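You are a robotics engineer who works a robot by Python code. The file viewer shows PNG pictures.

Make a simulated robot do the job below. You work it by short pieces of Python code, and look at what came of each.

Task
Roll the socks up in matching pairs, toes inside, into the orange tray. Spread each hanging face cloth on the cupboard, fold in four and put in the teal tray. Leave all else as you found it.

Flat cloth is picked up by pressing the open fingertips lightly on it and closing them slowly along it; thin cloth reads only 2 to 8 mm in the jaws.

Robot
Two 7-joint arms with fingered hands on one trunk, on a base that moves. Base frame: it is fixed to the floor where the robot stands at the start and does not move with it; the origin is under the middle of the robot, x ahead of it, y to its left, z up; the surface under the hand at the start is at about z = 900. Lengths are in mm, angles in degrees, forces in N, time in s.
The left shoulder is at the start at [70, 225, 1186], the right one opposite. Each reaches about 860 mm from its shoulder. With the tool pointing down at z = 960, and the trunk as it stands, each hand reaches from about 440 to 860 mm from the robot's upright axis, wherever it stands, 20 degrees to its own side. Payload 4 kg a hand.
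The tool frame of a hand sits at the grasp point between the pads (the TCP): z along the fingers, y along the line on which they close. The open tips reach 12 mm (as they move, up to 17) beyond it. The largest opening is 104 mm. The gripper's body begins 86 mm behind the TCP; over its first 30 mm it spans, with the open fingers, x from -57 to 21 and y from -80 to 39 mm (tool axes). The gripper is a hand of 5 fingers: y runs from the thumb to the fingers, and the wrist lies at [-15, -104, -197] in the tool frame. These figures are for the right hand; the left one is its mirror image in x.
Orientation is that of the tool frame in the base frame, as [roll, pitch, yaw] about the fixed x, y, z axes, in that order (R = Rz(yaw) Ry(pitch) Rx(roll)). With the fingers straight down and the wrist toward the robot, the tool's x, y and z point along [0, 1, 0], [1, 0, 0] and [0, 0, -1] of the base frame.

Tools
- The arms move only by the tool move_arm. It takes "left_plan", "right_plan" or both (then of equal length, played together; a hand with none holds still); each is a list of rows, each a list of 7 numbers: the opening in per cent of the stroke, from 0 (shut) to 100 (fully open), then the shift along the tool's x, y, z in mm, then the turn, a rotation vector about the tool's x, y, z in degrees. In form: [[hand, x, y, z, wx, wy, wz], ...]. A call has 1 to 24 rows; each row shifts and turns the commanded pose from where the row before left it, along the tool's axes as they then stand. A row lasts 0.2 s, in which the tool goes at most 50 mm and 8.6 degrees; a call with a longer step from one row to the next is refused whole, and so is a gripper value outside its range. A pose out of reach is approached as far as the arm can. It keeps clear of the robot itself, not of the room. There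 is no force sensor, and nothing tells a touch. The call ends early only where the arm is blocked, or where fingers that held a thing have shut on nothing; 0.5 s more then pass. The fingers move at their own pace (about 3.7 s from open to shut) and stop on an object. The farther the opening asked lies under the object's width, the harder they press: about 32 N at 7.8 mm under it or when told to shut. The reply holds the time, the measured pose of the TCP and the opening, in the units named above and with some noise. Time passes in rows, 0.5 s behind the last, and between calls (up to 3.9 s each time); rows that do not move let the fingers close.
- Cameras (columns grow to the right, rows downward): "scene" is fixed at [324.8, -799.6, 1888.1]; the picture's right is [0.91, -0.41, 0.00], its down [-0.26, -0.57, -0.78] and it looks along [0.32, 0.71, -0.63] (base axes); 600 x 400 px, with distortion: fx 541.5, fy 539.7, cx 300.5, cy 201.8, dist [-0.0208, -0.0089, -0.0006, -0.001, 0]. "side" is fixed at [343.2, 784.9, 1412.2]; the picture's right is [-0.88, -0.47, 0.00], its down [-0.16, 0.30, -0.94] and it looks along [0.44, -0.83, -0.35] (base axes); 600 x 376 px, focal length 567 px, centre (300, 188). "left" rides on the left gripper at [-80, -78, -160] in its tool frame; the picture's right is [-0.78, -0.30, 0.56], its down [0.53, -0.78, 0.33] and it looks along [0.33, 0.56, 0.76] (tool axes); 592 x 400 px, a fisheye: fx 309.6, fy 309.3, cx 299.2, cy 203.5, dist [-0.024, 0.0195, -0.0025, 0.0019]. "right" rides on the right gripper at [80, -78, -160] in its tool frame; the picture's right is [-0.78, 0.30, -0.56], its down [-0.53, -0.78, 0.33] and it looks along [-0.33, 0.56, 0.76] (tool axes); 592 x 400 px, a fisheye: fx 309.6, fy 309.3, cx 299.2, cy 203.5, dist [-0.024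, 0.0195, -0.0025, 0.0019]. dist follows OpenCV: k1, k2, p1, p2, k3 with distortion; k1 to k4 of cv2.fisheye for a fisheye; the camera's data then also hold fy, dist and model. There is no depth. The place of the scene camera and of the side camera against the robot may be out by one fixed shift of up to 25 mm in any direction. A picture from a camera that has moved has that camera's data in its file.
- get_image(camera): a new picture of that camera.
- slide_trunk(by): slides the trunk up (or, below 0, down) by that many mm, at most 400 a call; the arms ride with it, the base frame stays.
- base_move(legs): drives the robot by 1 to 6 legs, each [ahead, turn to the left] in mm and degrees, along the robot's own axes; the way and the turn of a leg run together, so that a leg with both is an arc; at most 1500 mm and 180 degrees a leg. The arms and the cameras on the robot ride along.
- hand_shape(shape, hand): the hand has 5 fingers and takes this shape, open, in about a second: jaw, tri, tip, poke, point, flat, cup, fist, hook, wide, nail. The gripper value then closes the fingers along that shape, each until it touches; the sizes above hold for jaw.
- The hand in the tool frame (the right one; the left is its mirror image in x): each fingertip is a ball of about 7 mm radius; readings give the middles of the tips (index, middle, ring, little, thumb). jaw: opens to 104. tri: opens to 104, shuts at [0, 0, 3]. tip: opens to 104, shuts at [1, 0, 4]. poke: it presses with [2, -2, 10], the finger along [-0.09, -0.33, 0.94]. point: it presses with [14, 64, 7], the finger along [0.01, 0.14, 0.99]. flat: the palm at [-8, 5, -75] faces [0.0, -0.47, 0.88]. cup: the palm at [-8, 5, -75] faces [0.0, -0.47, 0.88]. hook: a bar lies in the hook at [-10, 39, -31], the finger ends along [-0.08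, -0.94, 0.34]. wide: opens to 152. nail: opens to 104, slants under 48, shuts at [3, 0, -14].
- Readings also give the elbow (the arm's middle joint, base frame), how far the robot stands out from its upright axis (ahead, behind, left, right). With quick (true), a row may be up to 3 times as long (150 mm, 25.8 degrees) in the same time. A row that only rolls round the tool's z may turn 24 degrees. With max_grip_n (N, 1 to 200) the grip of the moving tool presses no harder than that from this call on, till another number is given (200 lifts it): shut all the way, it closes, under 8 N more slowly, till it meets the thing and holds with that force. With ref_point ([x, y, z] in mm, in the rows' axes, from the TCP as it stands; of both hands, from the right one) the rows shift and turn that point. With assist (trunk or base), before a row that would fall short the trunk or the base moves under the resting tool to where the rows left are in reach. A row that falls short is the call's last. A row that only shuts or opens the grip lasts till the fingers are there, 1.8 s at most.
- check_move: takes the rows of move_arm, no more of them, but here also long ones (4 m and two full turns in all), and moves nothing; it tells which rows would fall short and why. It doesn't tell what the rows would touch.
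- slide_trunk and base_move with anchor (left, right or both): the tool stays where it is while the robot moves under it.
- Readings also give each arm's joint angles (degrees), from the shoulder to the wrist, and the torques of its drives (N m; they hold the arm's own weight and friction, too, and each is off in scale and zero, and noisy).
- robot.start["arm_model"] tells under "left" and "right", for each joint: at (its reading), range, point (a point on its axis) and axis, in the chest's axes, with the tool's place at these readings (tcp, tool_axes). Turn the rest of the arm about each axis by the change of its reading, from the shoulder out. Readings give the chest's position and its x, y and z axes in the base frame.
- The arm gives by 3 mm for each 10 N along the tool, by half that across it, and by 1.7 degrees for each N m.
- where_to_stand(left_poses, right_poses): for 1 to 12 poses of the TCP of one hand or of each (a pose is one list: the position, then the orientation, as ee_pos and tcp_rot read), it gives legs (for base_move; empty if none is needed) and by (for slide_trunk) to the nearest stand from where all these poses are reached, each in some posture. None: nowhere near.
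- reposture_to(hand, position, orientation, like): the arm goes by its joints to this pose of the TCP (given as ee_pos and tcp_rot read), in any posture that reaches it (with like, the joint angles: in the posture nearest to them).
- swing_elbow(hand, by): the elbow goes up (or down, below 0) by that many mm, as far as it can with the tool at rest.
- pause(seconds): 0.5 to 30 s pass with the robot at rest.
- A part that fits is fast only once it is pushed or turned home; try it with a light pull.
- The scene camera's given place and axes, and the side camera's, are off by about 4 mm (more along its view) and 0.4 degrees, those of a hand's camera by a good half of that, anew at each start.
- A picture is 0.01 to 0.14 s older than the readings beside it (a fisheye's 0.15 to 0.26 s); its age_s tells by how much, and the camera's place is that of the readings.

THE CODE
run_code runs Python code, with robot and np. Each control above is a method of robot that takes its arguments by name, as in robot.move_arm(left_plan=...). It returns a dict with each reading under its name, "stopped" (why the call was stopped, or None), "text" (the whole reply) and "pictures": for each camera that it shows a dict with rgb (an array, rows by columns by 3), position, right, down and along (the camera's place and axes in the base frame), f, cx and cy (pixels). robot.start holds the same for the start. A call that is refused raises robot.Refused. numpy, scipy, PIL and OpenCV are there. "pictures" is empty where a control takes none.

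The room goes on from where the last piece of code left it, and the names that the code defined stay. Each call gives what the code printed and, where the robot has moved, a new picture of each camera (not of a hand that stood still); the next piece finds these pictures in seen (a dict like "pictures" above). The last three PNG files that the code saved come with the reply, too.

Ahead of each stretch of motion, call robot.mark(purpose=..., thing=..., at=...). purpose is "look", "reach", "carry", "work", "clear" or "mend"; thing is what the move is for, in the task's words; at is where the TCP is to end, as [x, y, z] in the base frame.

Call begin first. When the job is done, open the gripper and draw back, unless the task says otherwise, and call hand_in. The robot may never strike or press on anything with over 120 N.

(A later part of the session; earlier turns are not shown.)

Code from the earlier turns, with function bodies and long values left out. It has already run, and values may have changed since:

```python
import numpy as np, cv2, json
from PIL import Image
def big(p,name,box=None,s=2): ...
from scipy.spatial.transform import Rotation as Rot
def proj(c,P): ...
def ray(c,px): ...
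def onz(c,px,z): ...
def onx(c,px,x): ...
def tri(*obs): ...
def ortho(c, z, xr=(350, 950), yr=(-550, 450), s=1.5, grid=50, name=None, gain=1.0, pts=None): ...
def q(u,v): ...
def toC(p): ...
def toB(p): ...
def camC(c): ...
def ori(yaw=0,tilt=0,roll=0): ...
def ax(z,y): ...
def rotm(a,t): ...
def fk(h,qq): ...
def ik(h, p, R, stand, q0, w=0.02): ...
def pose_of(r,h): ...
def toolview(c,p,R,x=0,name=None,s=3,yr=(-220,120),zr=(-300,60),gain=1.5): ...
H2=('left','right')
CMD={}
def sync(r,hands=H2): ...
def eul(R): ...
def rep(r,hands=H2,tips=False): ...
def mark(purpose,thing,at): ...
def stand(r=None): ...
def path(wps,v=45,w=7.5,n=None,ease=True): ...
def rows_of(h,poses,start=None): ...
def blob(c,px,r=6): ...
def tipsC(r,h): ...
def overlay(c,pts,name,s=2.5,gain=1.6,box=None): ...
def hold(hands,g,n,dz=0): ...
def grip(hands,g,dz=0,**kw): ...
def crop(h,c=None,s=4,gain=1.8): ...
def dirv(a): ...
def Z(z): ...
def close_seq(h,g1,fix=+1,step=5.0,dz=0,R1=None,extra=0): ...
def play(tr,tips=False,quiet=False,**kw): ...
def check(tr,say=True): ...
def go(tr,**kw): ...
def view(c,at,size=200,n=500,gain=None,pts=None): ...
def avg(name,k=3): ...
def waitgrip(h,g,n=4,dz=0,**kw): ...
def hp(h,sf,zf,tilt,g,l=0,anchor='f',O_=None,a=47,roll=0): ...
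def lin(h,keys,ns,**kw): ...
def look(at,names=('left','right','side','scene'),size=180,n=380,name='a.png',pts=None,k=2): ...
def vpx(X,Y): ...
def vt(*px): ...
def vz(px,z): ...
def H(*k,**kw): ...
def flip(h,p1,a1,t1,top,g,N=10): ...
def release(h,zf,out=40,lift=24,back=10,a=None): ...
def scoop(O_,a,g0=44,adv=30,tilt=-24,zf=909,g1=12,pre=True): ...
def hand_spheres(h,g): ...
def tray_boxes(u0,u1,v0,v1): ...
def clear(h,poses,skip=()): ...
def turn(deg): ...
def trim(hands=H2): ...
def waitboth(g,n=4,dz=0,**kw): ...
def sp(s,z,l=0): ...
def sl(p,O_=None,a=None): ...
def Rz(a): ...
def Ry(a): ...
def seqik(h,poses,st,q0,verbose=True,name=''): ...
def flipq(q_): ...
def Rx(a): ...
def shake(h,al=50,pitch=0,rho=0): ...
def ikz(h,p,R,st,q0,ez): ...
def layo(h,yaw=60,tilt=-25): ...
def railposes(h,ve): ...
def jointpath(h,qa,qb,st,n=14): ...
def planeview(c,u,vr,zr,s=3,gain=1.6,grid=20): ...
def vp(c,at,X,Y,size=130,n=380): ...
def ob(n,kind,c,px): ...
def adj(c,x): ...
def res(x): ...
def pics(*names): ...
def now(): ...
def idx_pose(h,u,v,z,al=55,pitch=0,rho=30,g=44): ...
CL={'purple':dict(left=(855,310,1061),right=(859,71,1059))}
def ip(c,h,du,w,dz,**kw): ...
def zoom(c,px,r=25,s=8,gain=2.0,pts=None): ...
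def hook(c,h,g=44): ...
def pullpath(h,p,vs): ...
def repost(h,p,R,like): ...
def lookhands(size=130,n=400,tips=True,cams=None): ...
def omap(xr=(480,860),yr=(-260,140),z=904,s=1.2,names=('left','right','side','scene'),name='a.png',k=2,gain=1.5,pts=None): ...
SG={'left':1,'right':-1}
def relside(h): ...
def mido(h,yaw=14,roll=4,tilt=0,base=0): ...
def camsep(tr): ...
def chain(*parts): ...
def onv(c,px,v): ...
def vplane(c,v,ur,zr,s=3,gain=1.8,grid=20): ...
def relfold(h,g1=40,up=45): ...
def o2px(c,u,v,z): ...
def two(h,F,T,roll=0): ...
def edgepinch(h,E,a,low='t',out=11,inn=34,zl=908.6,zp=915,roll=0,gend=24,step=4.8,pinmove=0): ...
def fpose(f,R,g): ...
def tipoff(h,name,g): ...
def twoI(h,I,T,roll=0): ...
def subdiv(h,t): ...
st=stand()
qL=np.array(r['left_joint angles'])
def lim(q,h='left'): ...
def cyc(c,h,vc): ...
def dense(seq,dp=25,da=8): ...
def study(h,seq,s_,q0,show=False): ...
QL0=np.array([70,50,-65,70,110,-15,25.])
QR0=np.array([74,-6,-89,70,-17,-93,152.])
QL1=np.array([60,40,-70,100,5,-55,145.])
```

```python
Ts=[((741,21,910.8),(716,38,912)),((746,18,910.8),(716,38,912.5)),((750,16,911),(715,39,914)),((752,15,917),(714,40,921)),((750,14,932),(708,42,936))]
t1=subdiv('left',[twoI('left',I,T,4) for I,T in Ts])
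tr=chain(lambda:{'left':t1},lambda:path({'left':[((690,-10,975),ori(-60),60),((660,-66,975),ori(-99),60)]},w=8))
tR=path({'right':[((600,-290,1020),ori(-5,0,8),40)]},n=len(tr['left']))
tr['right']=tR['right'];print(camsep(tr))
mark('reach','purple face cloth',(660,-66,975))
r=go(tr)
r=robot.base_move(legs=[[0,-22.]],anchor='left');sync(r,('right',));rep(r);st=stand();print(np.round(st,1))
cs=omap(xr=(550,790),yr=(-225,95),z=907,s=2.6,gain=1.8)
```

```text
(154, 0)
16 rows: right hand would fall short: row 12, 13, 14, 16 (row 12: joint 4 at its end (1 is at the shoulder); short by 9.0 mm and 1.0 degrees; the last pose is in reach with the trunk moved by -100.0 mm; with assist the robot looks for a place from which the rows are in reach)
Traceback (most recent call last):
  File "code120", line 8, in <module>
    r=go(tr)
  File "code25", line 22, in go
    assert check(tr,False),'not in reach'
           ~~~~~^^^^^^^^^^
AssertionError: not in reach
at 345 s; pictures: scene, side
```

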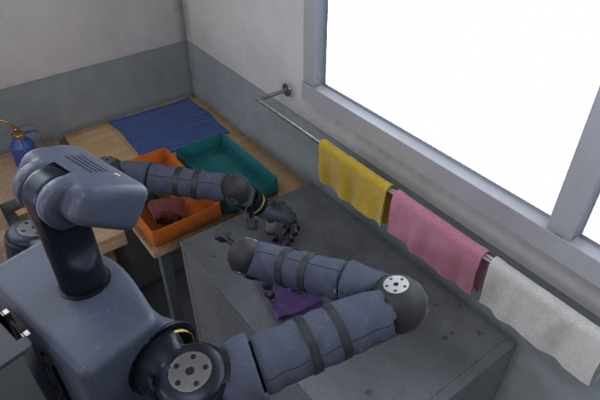

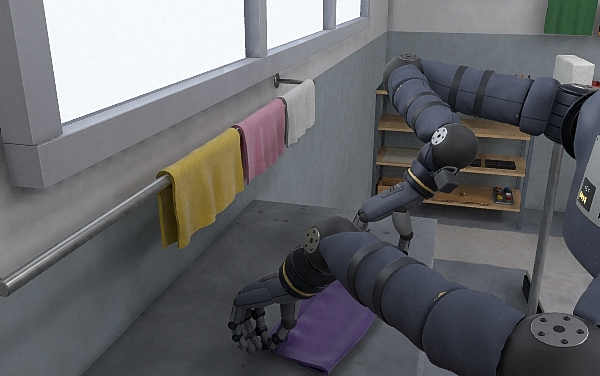

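```python
tr['right']=path({'right':[((640,-245,1005),ori(-12,-8,8),44)]},n=len(tr['left']))['right'];print(camsep(tr))
mark('reach','purple face cloth',(660,-66,975))
r=go(tr)
r=robot.base_move(legs=[[0,-22.]],anchor='left');sync(r,('right',));rep(r);st=stand();print(np.round(st,1))
cs=omap(xr=(550,790),yr=(-225,95),z=907,s=2.6,gain=1.8)
```

```text
(144, 5)
t 349.2 stopped None
left [659.5 -66.9 975.4] d [-0.5 -0.9  0.4] ypr [-99.2  -0.2  -0.1] dR 0.3 grip 58.8 q [80, 24, -77, 81, 111, -77, -59] elb [448.0, 224.0, 1138.0]
right [ 641.  -244.2 1005.1] d [1.  0.8 0.1] ypr [-12.1  -8.2   8.2] dR 0.3 grip 42.5 q [101, 50, -97, 131, 66, -88, 111] elb [561.0, -580.0, 1228.0]
t 353.2 stopped None
left [660.5 -68.  975.1] d [ 0.5 -2.   0.1] ypr [-99.2  -0.1  -0.1] dR 0.2 grip 58.8 q [74, 59, -72, 104, 111, -72, -51] elb [484.0, 260.0, 1142.0]
right [ 587.9 -420.3 1004.8] d [0. 0. 0.] ypr [-34.1  -8.    8.1] dR 0.0 grip 42.5 q [102, 50, -98, 132, 67, -88, 111] elb [387.0, -701.0, 1230.0]
[ 165.3 -197.7   -8.3 1186.8]
at 353 s; pictures: scene, right, left, side, a.png
```

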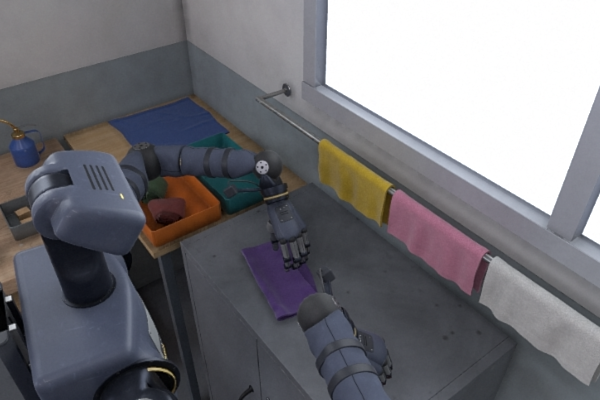

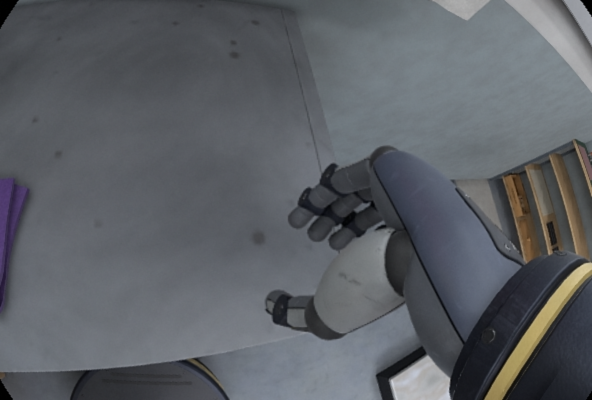

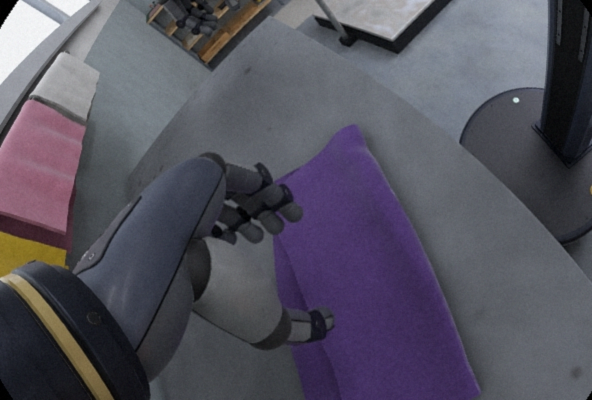

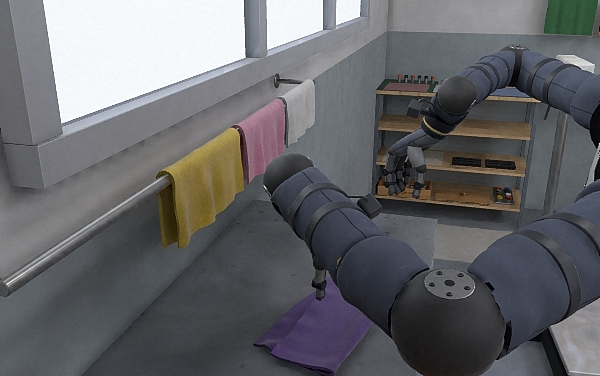

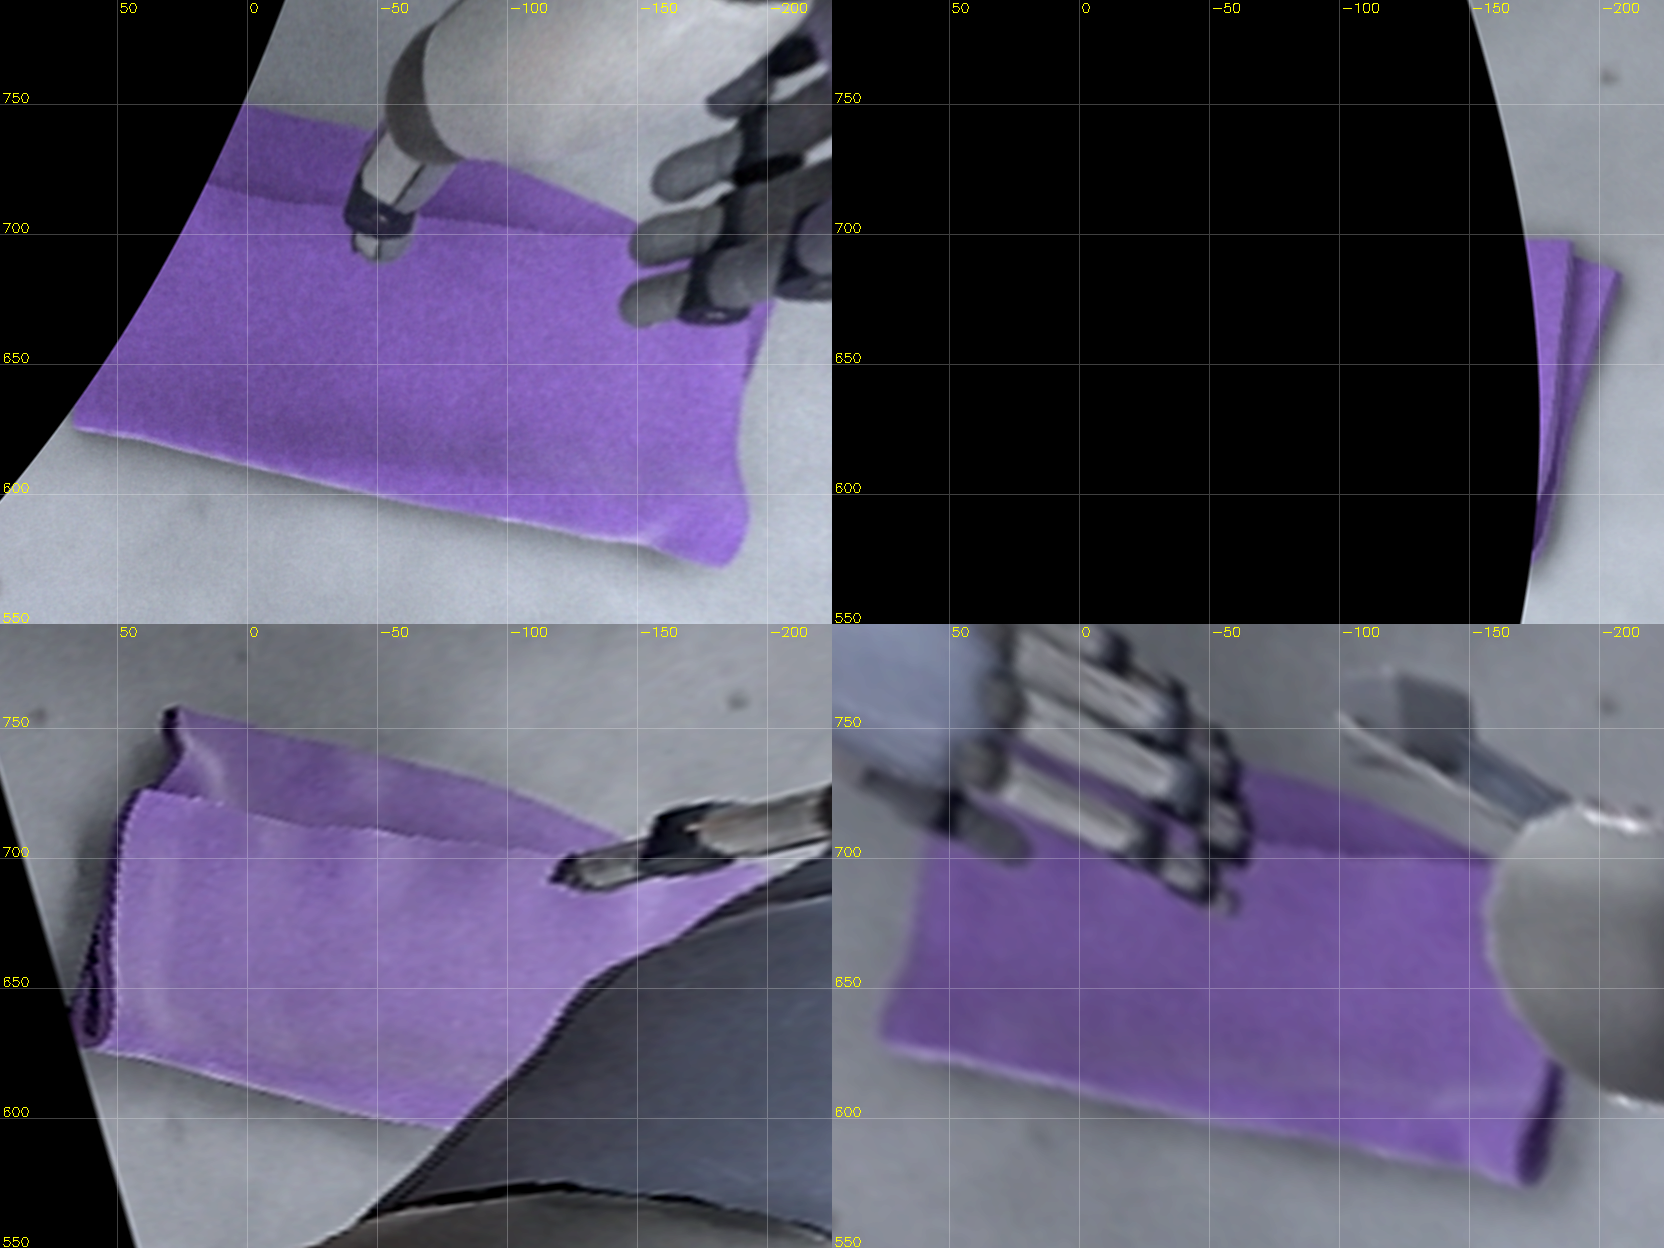

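```python
def humpseq(h,F,T,gend=22,step=5.0,roll=0,fixF=0.5,wait=5,rise=1.2):
    F=np.array(F,float);T=np.array(T,float);d=F-T;d[2]=0;L=np.linalg.norm(d);d/=L
    n=int(np.ceil((L-gend)/step));out=[]
    for i in range(1,n+1):
        s=(L-gend)*i/n;out.append(two(h,F-d*s*(1-fixF),T+d*s*fixF,roll))
    p,R,_=out[-1]
    return two(h,F,T,roll),out+[(p+Z(rise*(i+1)/wait),R,2) for i in range(wait)]
T=np.array([742,19,909.0]);F=T+64*dirv(-102);F[2]=909.7
a0,cl_=humpseq('left',F,T)
mark('mend','purple face cloth',a0[0])
t1=path({'left':[(a0[0]+Z(28),a0[1],a0[2])]})
r=go(t1,tips=True)
cs={m:avg(m,3) for m in ('left','side')}
pts=[T,F+6*dirv(168),F+11*dirv(-12)]
Image.fromarray(np.hstack([ortho(cs[m],905,(670,790),(-80,70),6,50,None,1.8,pts) for m in cs])).save('a.png')
```

```text
t 354.6 stopped None
left [736.  -14.7 940.3] d [ 0.7 -2.2 -0.1] ypr [-102.1    1.8   -0.3] dR 0.4 grip 49.6 q [71, 54, -70, 80, 115, -80, -72] elb [503.0, 239.0, 1125.0]
   tips [[-6.4, 31.2, 4.3], [10.2, 32.1, 4.2], [26.7, 32.6, 0.6], [41.9, 33.6, -12.0], [-0.2, -31.8, 3.4]] tq [14.99, 2.29, 6.23, 0.2, 0.64, 0.2, -0.11]
at 355 s; pictures: scene, left, side, a.png
```

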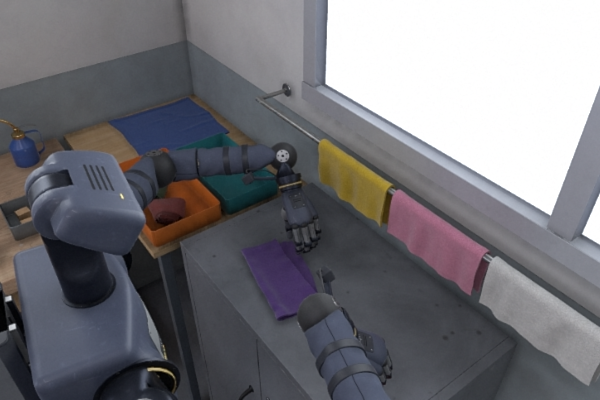

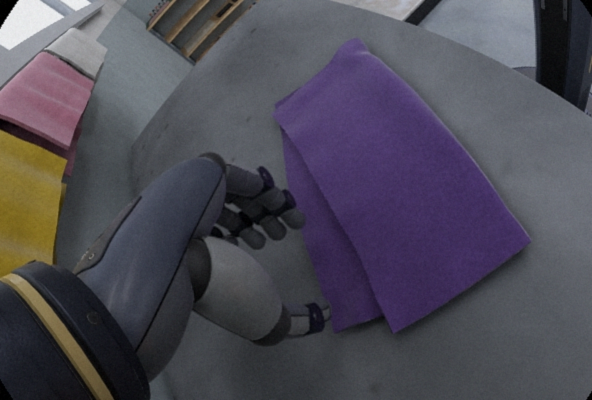

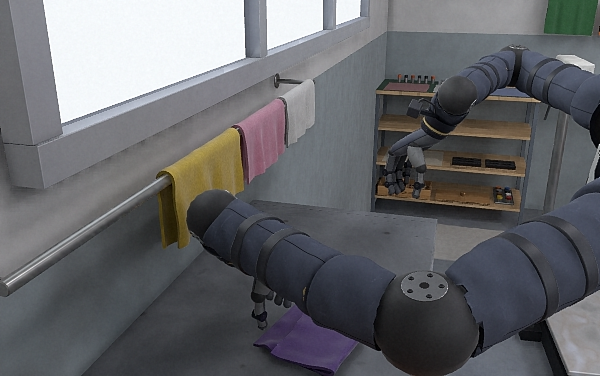

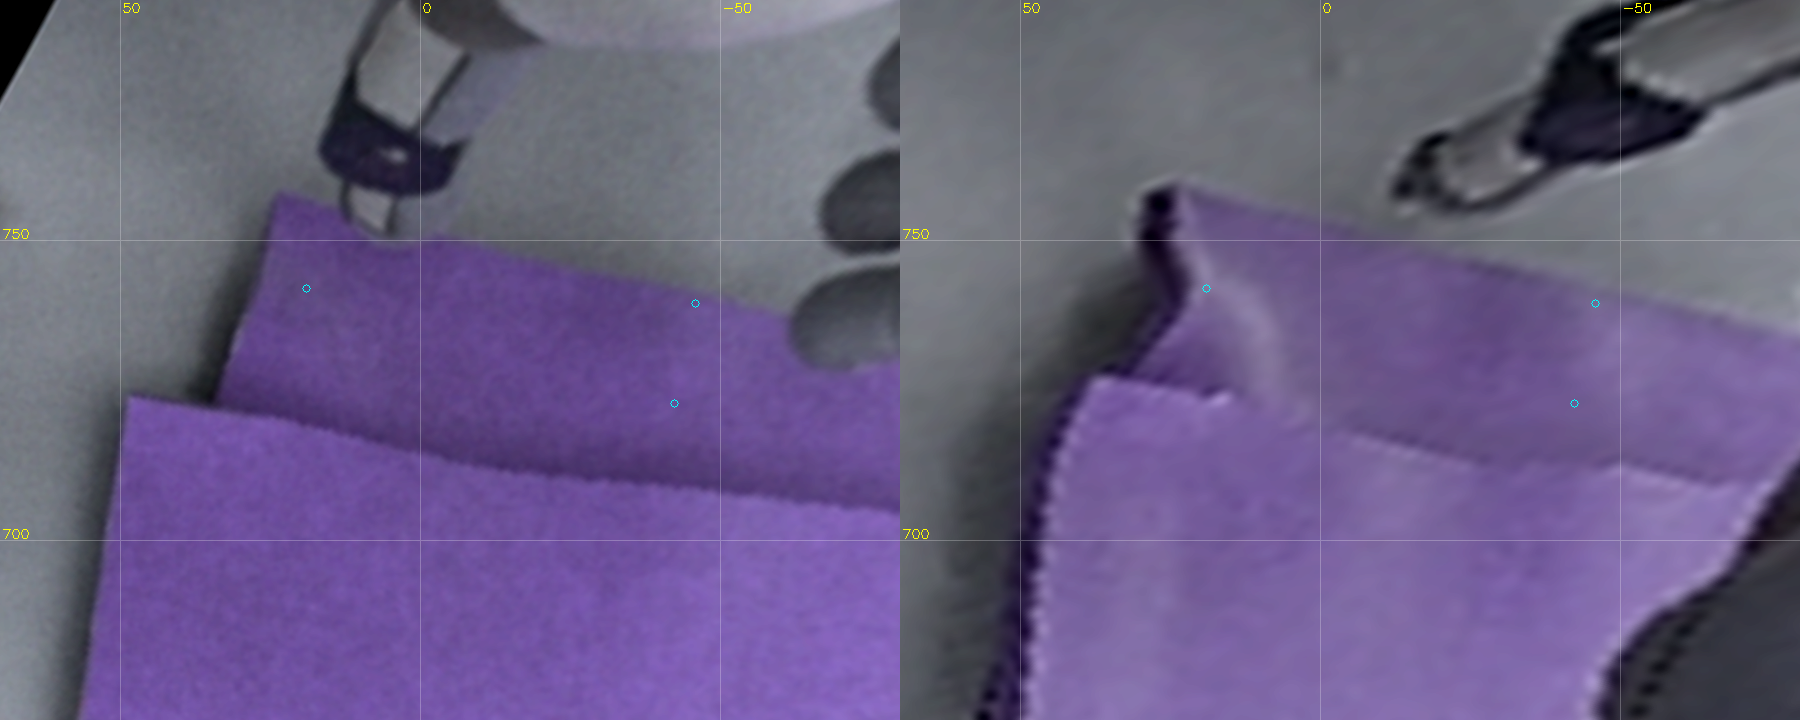

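```python
T=np.array([740.5,19,909.0]);F=T+64*dirv(-102);F[2]=909.3
a0,cl_=humpseq('left',F,T)
t1=path({'left':[(a0[0]+Z(8),a0[1],a0[2]),a0]},v=[14,6])['left']
r=go({'left':t1+cl_},tips=True,max_grip_n=8)
cs,row=look((720,-15,915),('left','side','scene'),size=200,n=600)
```

```text
t 358.6 stopped None
left [734.  -14.6 913.3] d [ 0.2 -2.3 -0.1] ypr [-1.021e+02  4.600e+00 -1.000e-01] dR 0.2 grip 17.0 q [68, 54, -71, 78, 118, -77, -77] elb [498.0, 241.0, 1115.0]
   tips [[-5.4, 12.9, 2.5], [10.6, 14.5, 3.2], [27.2, 11.1, 0.5], [41.8, 12.1, -12.0], [-0.2, -8.5, 0.2]] tq [13.35, 3.61, 5.98, 0.09, 0.53, 0.11, -0.19]
at 359 s; pictures: scene, left, side, a.png
```

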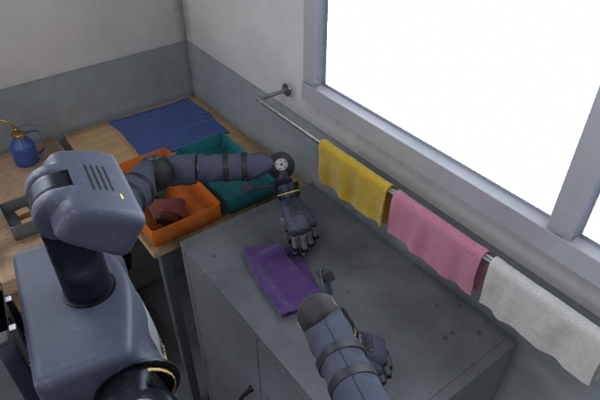

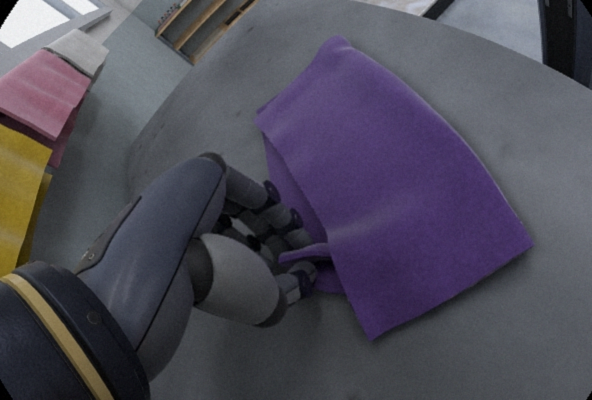

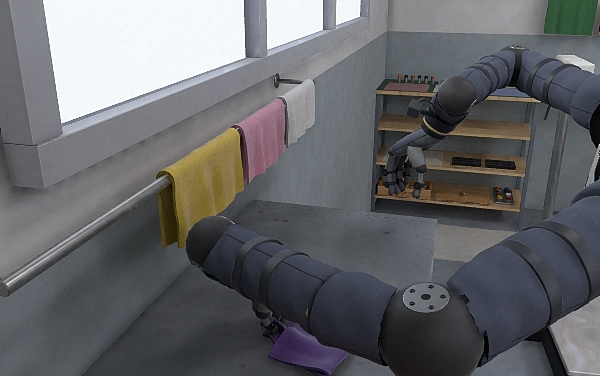

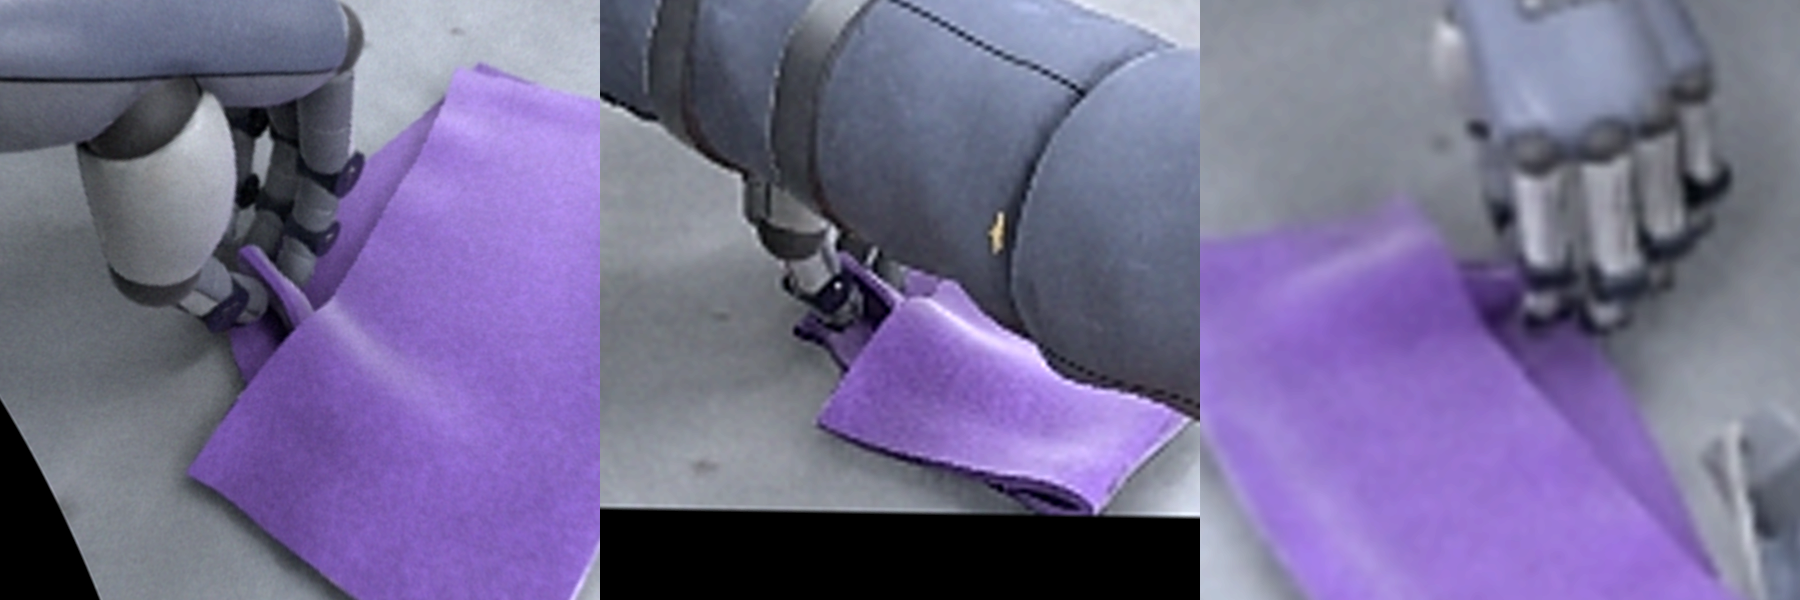

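```python
p,R,g=CMD['left']
mark('mend','purple face cloth',(700,-50,1260))
tr=path({'left':[(p+Z(1),R,2),(p+Z(8),R,2),((725,-20,990),ori(-92,5),2),((705,-35,1130),ori(-55,10),2),((700,-50,1255),ori(-8,18),2)]},v=[.5,4,16,24,26],w=6)
print(clear('left',tr['left']))
r=go(tr,tips=True)
cs,row=look((700,-60,1090),size=420,n=480)
```

```text
{'cup': (1.3, 0, 20)}
t 363.8 stopped None
left [ 701.1  -52.6 1255.3] d [ 1.1 -2.6  0.3] ypr [-8.1 17.7  0.1] dR 0.3 grip 9.2 q [109, 56, -66, 119, 70, -93, 58] elb [488.0, 250.0, 1260.0]
   tips [[-5.8, 10.0, 3.2], [11.3, 11.0, 3.4], [27.3, 5.1, 0.4], [42.7, 8.7, -11.8], [1.6, -6.6, 0.9]] tq [11.1, -3.12, 5.17, -4.32, -0.91, 0.44, -0.21]
at 365 s; pictures: scene, left, side, a.png
```

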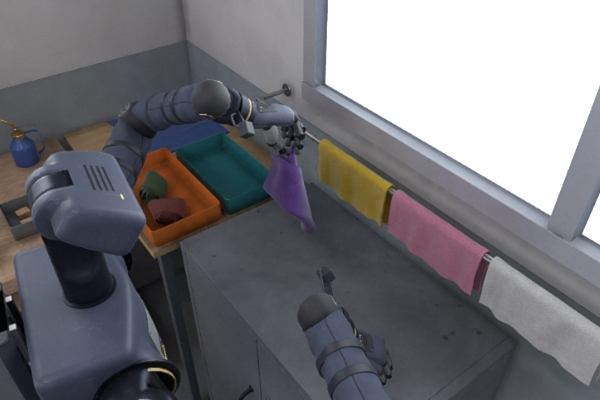

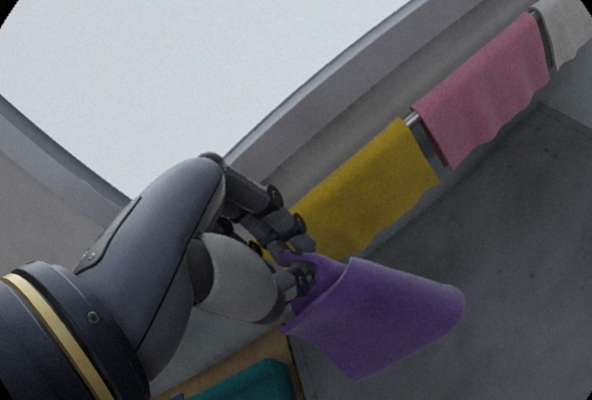

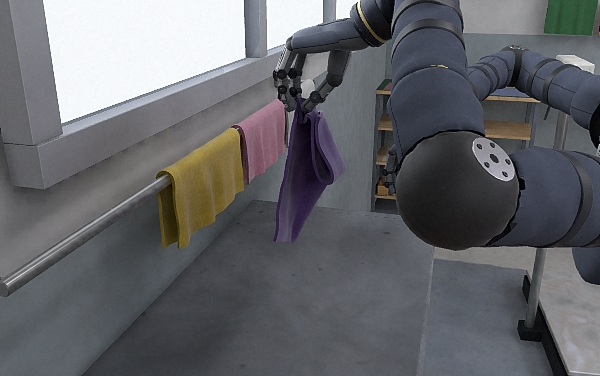

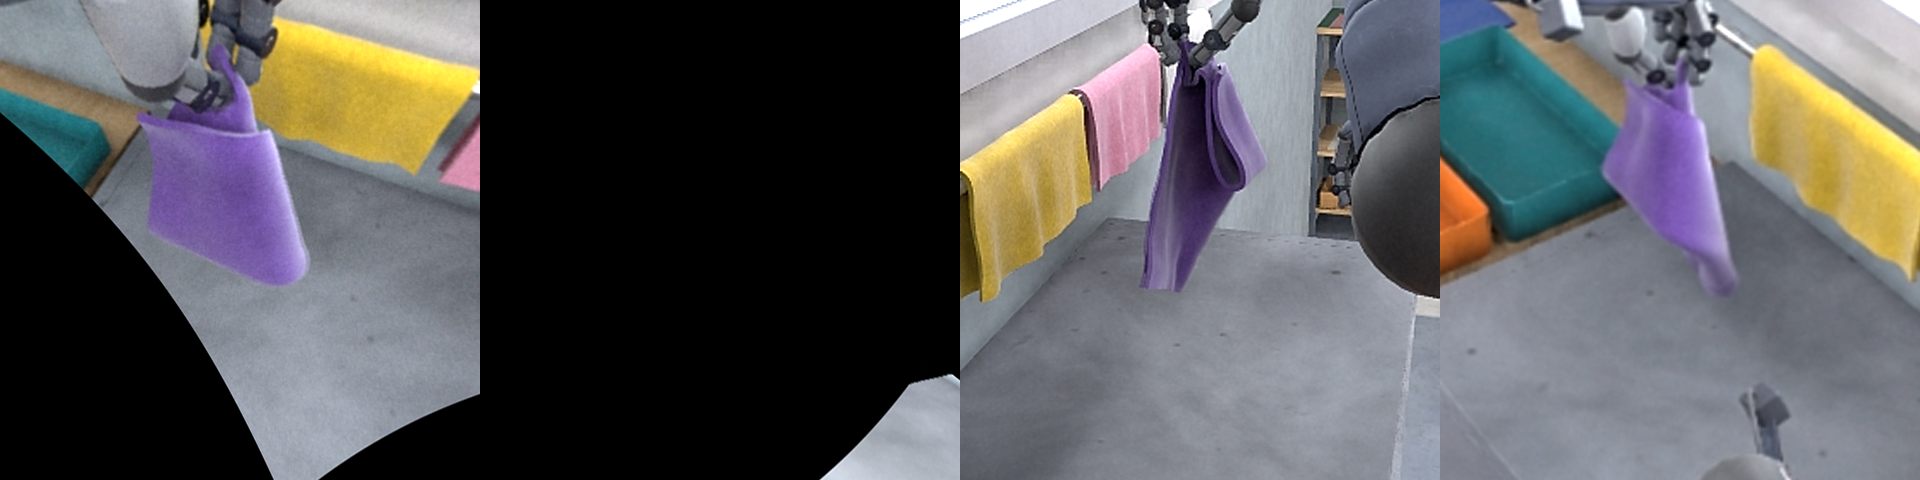

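```python
cs,row=look((680,-45,1190),('left','side','scene'),size=220,n=620,k=4)
```

```text
at 367 s; pictures: a.png
```

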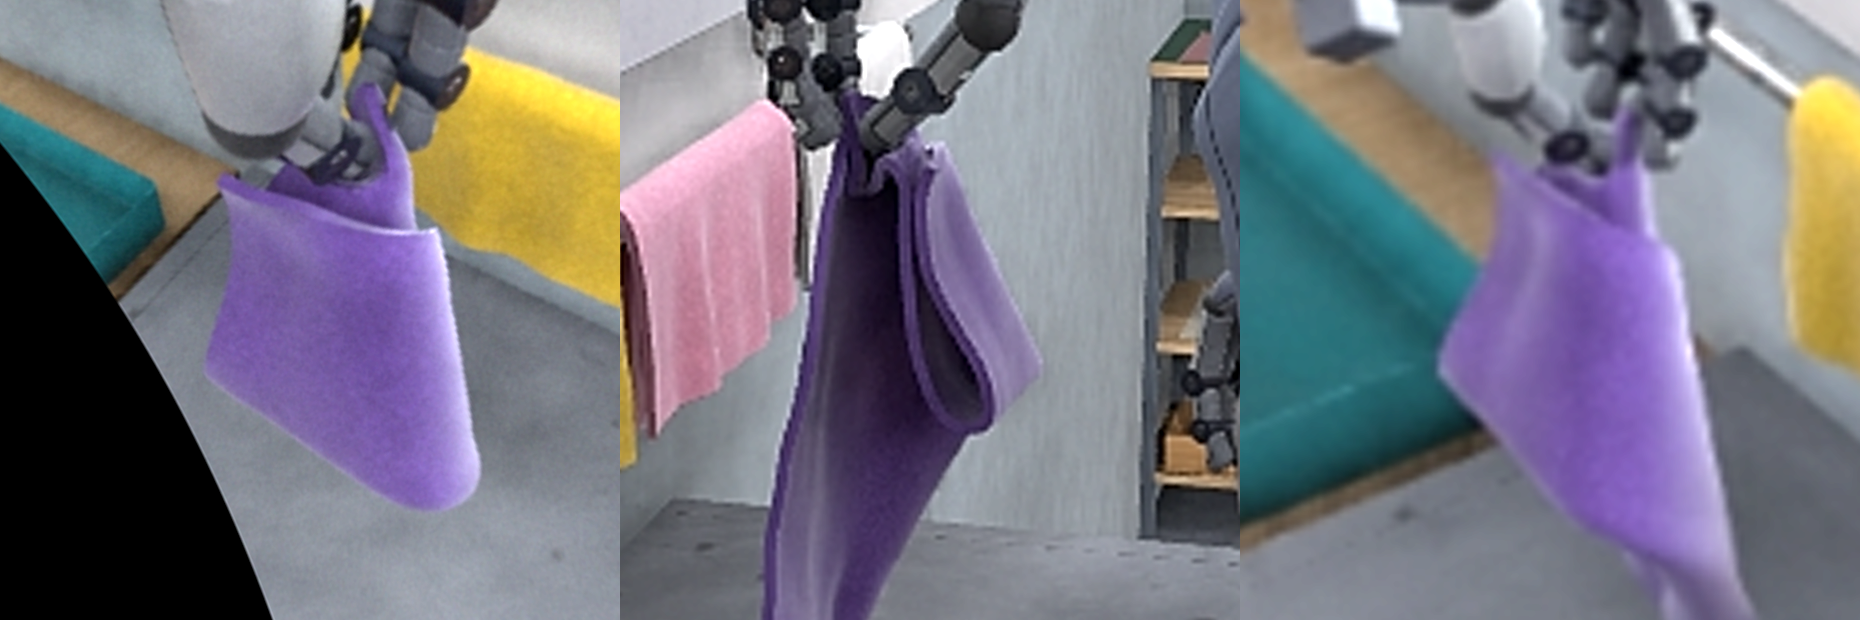

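```python
def vt3(*px): return tri(*[vpx(*a) for a in px])
print('TL',vt3((221,178),(925,160),(1497,158)))
print('BL',vt3((268,178),(895,150),(1545,168)))
print('spineL',vt3((208,372),(985,425),(1440,365)))
print('top edge at ridge',vt3((438,232),(1672,248)))
print('spine at ridge',vt3((470,490),(1040,365)))
cs,row=look((700,-60,1030),('side','scene'),size=200,n=700,k=4)
```

```text
TL (array([ 673.4,  -21.2, 1247.5]), [2.2, 3.5, 3.2])
BL (array([ 685.2,  -31.8, 1245.8]), [4.6, 6.0, 4.2])
spineL (array([ 652.3,  -15.7, 1158.9]), [0.5, 1.0, 0.7])
top edge at ridge (array([ 710.7,  -74.7, 1221.6]), [0.6, 0.6])
spine at ridge (array([ 661.3, -121.8, 1149.1]), [6.8, 6.8])
at 367 s; pictures: a.png
```

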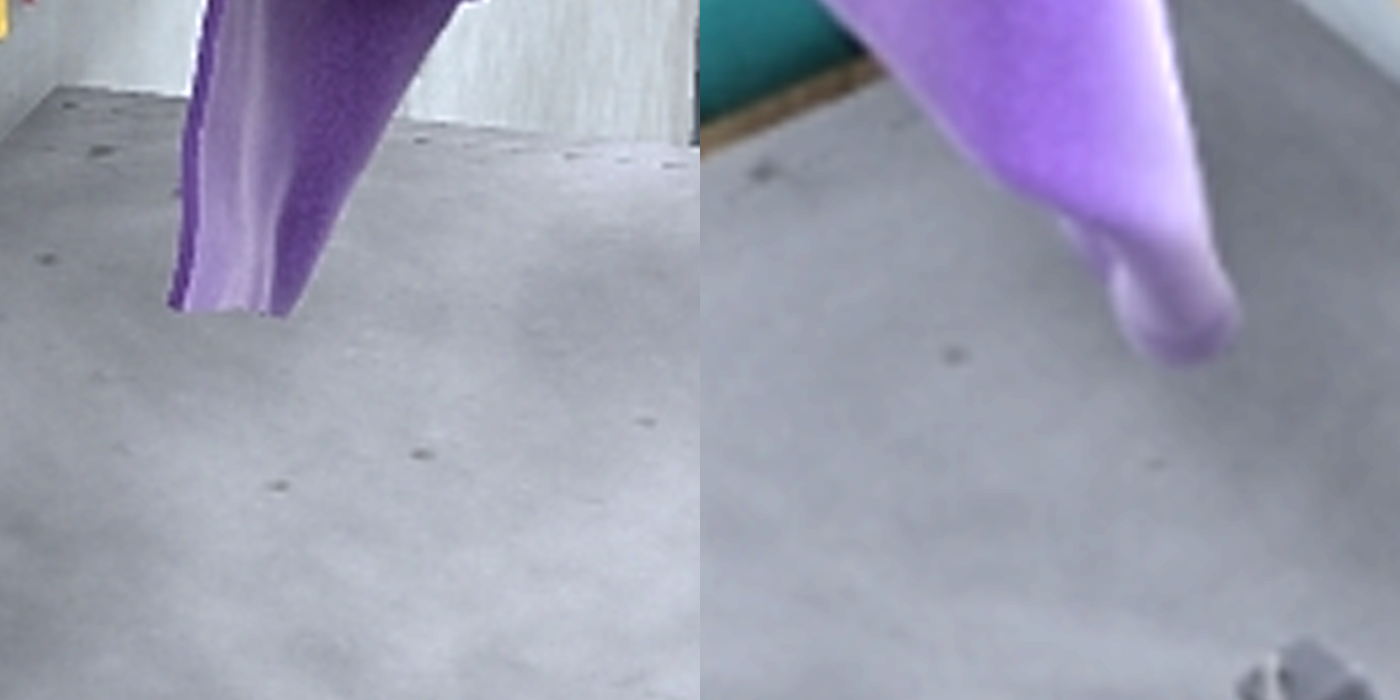

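```python
print('low end',vt3((280,316),(1180,365)))
trim(('left',))
mark('mend','purple face cloth',(745,-30,1030))
tr=path({'left':[((725,-120,1200),ori(-55,10),2),((745,-175,1140),ori(-95,0),2),((745,-150,1112),ori(-97,0),2),((745,-100,1090),ori(-97,0),2),((745,-55,1055),ori(-97,0),2),((745,-25,1020),ori(-97,0),2)]},v=[24,20,14,16,16,14],w=7)
print(clear('left',tr['left']))
r=go(tr,tips=True)
cs,row=look((700,-70,950),('left','right','side','scene'),size=320,n=480)
```

```text
low end (array([ 728.3,  -83.6, 1026.4]), [0.6, 0.6])
{}
t 373.2 stopped None
left [ 744.7  -24.9 1020.4] d [-0.3  0.1  0.4] ypr [-97.1   0.2   0. ] dR 0.2 grip 9.2 q [76, 52, -63, 82, 112, -86, -60] elb [513.0, 231.0, 1144.0]
   tips [[-5.5, 11.1, 4.2], [11.1, 10.3, 3.0], [27.3, 5.1, 0.4], [42.7, 8.7, -11.8], [-0.9, -7.8, 1.4]] tq [14.01, 0.15, 6.35, -0.23, 0.54, 0.39, -0.22]
at 373 s; pictures: scene, left, side, a.png
```

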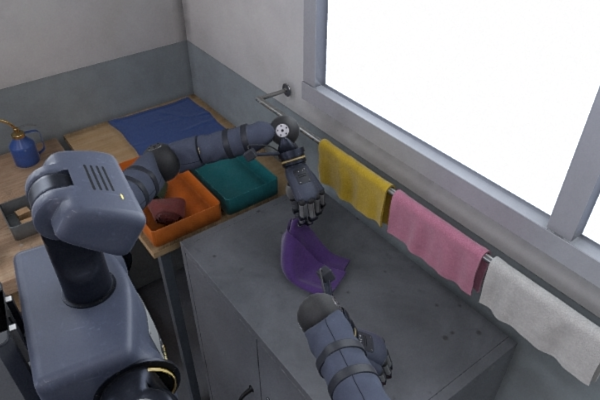

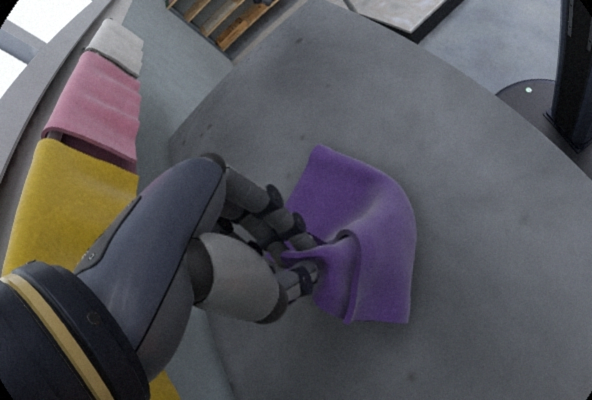

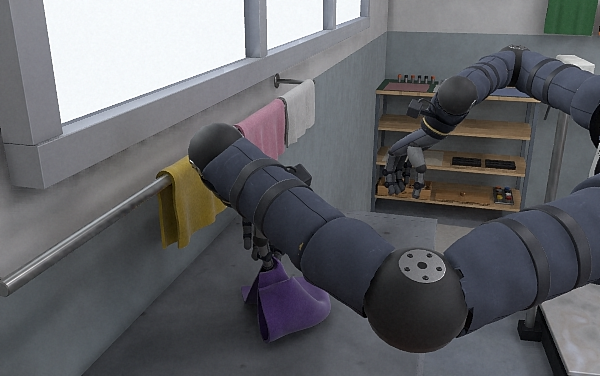

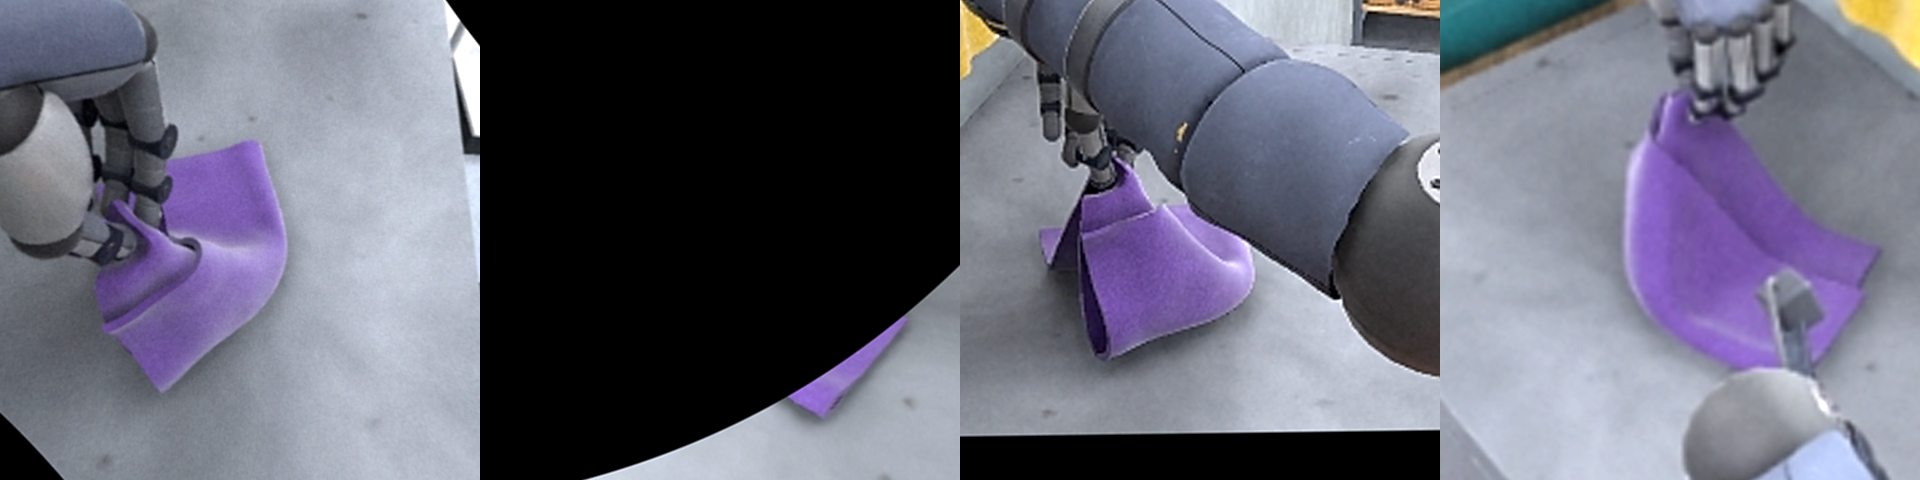

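```python
cs=omap(xr=(600,860),yr=(-260,60),z=905,s=2.6,gain=1.8,k=4)
```

```text
at 373 s; pictures: a.png
```

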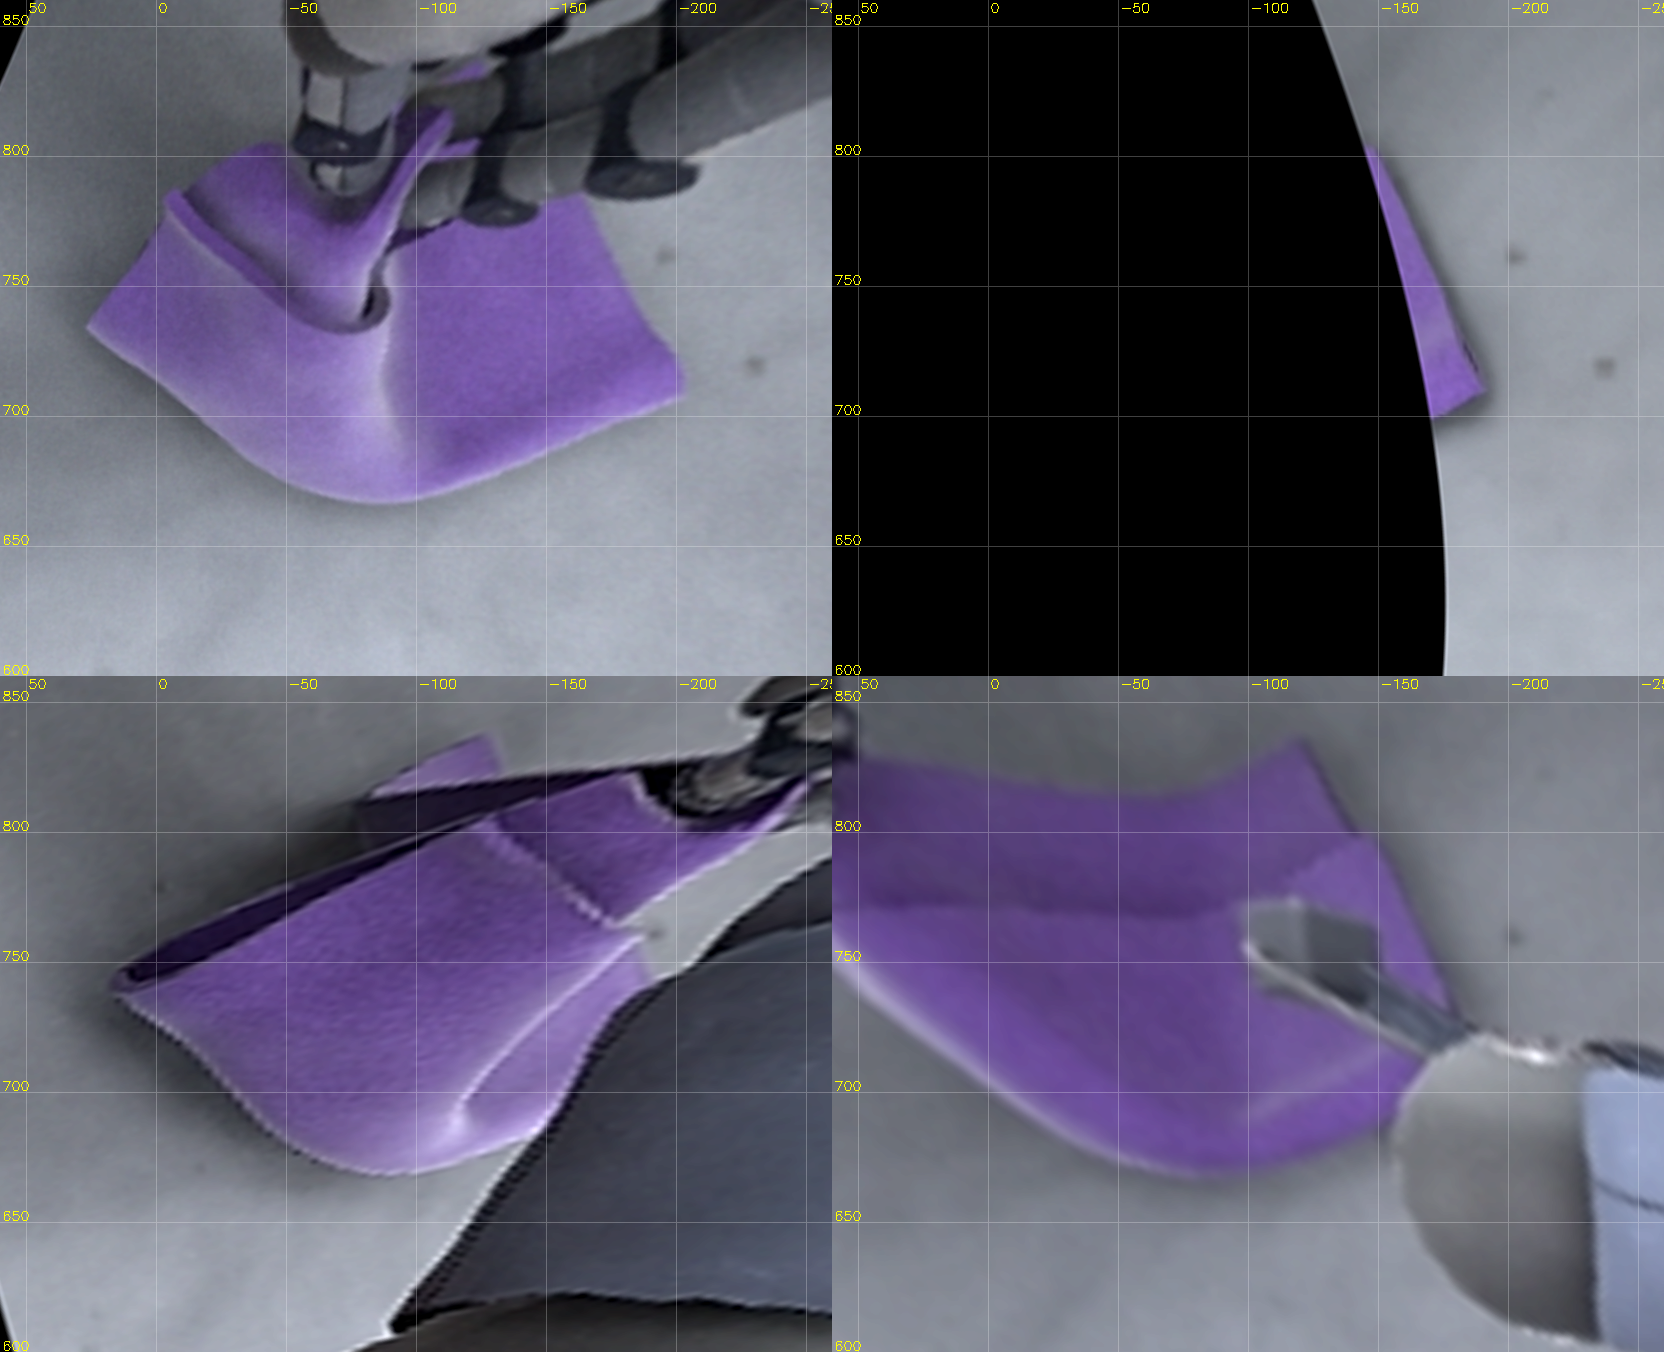

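```python
R=CMD['left'][1]
mark('mend','purple face cloth',(630,95,1005))
tl=path({'left':[((685,-20,1018),R,2),((640,20,1012),ori(-85),2),((630,95,1005),ori(-80),2)]},v=16)
tr={'left':tl['left'],'right':path({'right':[((690,-160,985),ori(15,-5,4),44)]},n=len(tl['left']))['right']}
print(camsep(tr))
r=go(tr,tips=True)
cs=omap(xr=(540,800),yr=(-170,150),z=905,s=2.6,gain=1.8,k=3)
```

```text
(276, 11)
t 376.8 stopped None
left [ 630.3   95.2 1005.6] d [0.3 0.2 0.6] ypr [-80.1   0.2  -0.1] dR 0.2 grip 9.2 q [65, 87, -62, 109, 120, -71, -55] elb [347.0, 335.0, 1182.0]
   tips [[-6.3, 9.5, 3.7], [11.1, 10.3, 3.0], [27.3, 5.1, 0.4], [42.7, 8.7, -11.8], [-0.1, -7.4, 0.9]] tq [6.94, 3.89, 6.46, -1.28, 0.45, 0.39, -0.18]
right [ 689.8 -159.6  985.7] d [-0.2  0.4  0.7] ypr [14.9 -5.   3.9] dR 0.1 grip 42.5 q [96, 8, -96, 94, 67, -68, 70] elb [522.0, -505.0, 1219.0]
   tips [[6.6, 29.2, 4.1], [-11.2, 28.8, 3.5], [-27.8, 28.8, 1.2], [-42.7, 30.8, -11.2], [-1.5, -29.3, 2.1]] tq [16.36, 1.29, 6.78, -0.29, -0.7, 0.3, 0.01]
at 377 s; pictures: scene, right, left, side, a.png
```

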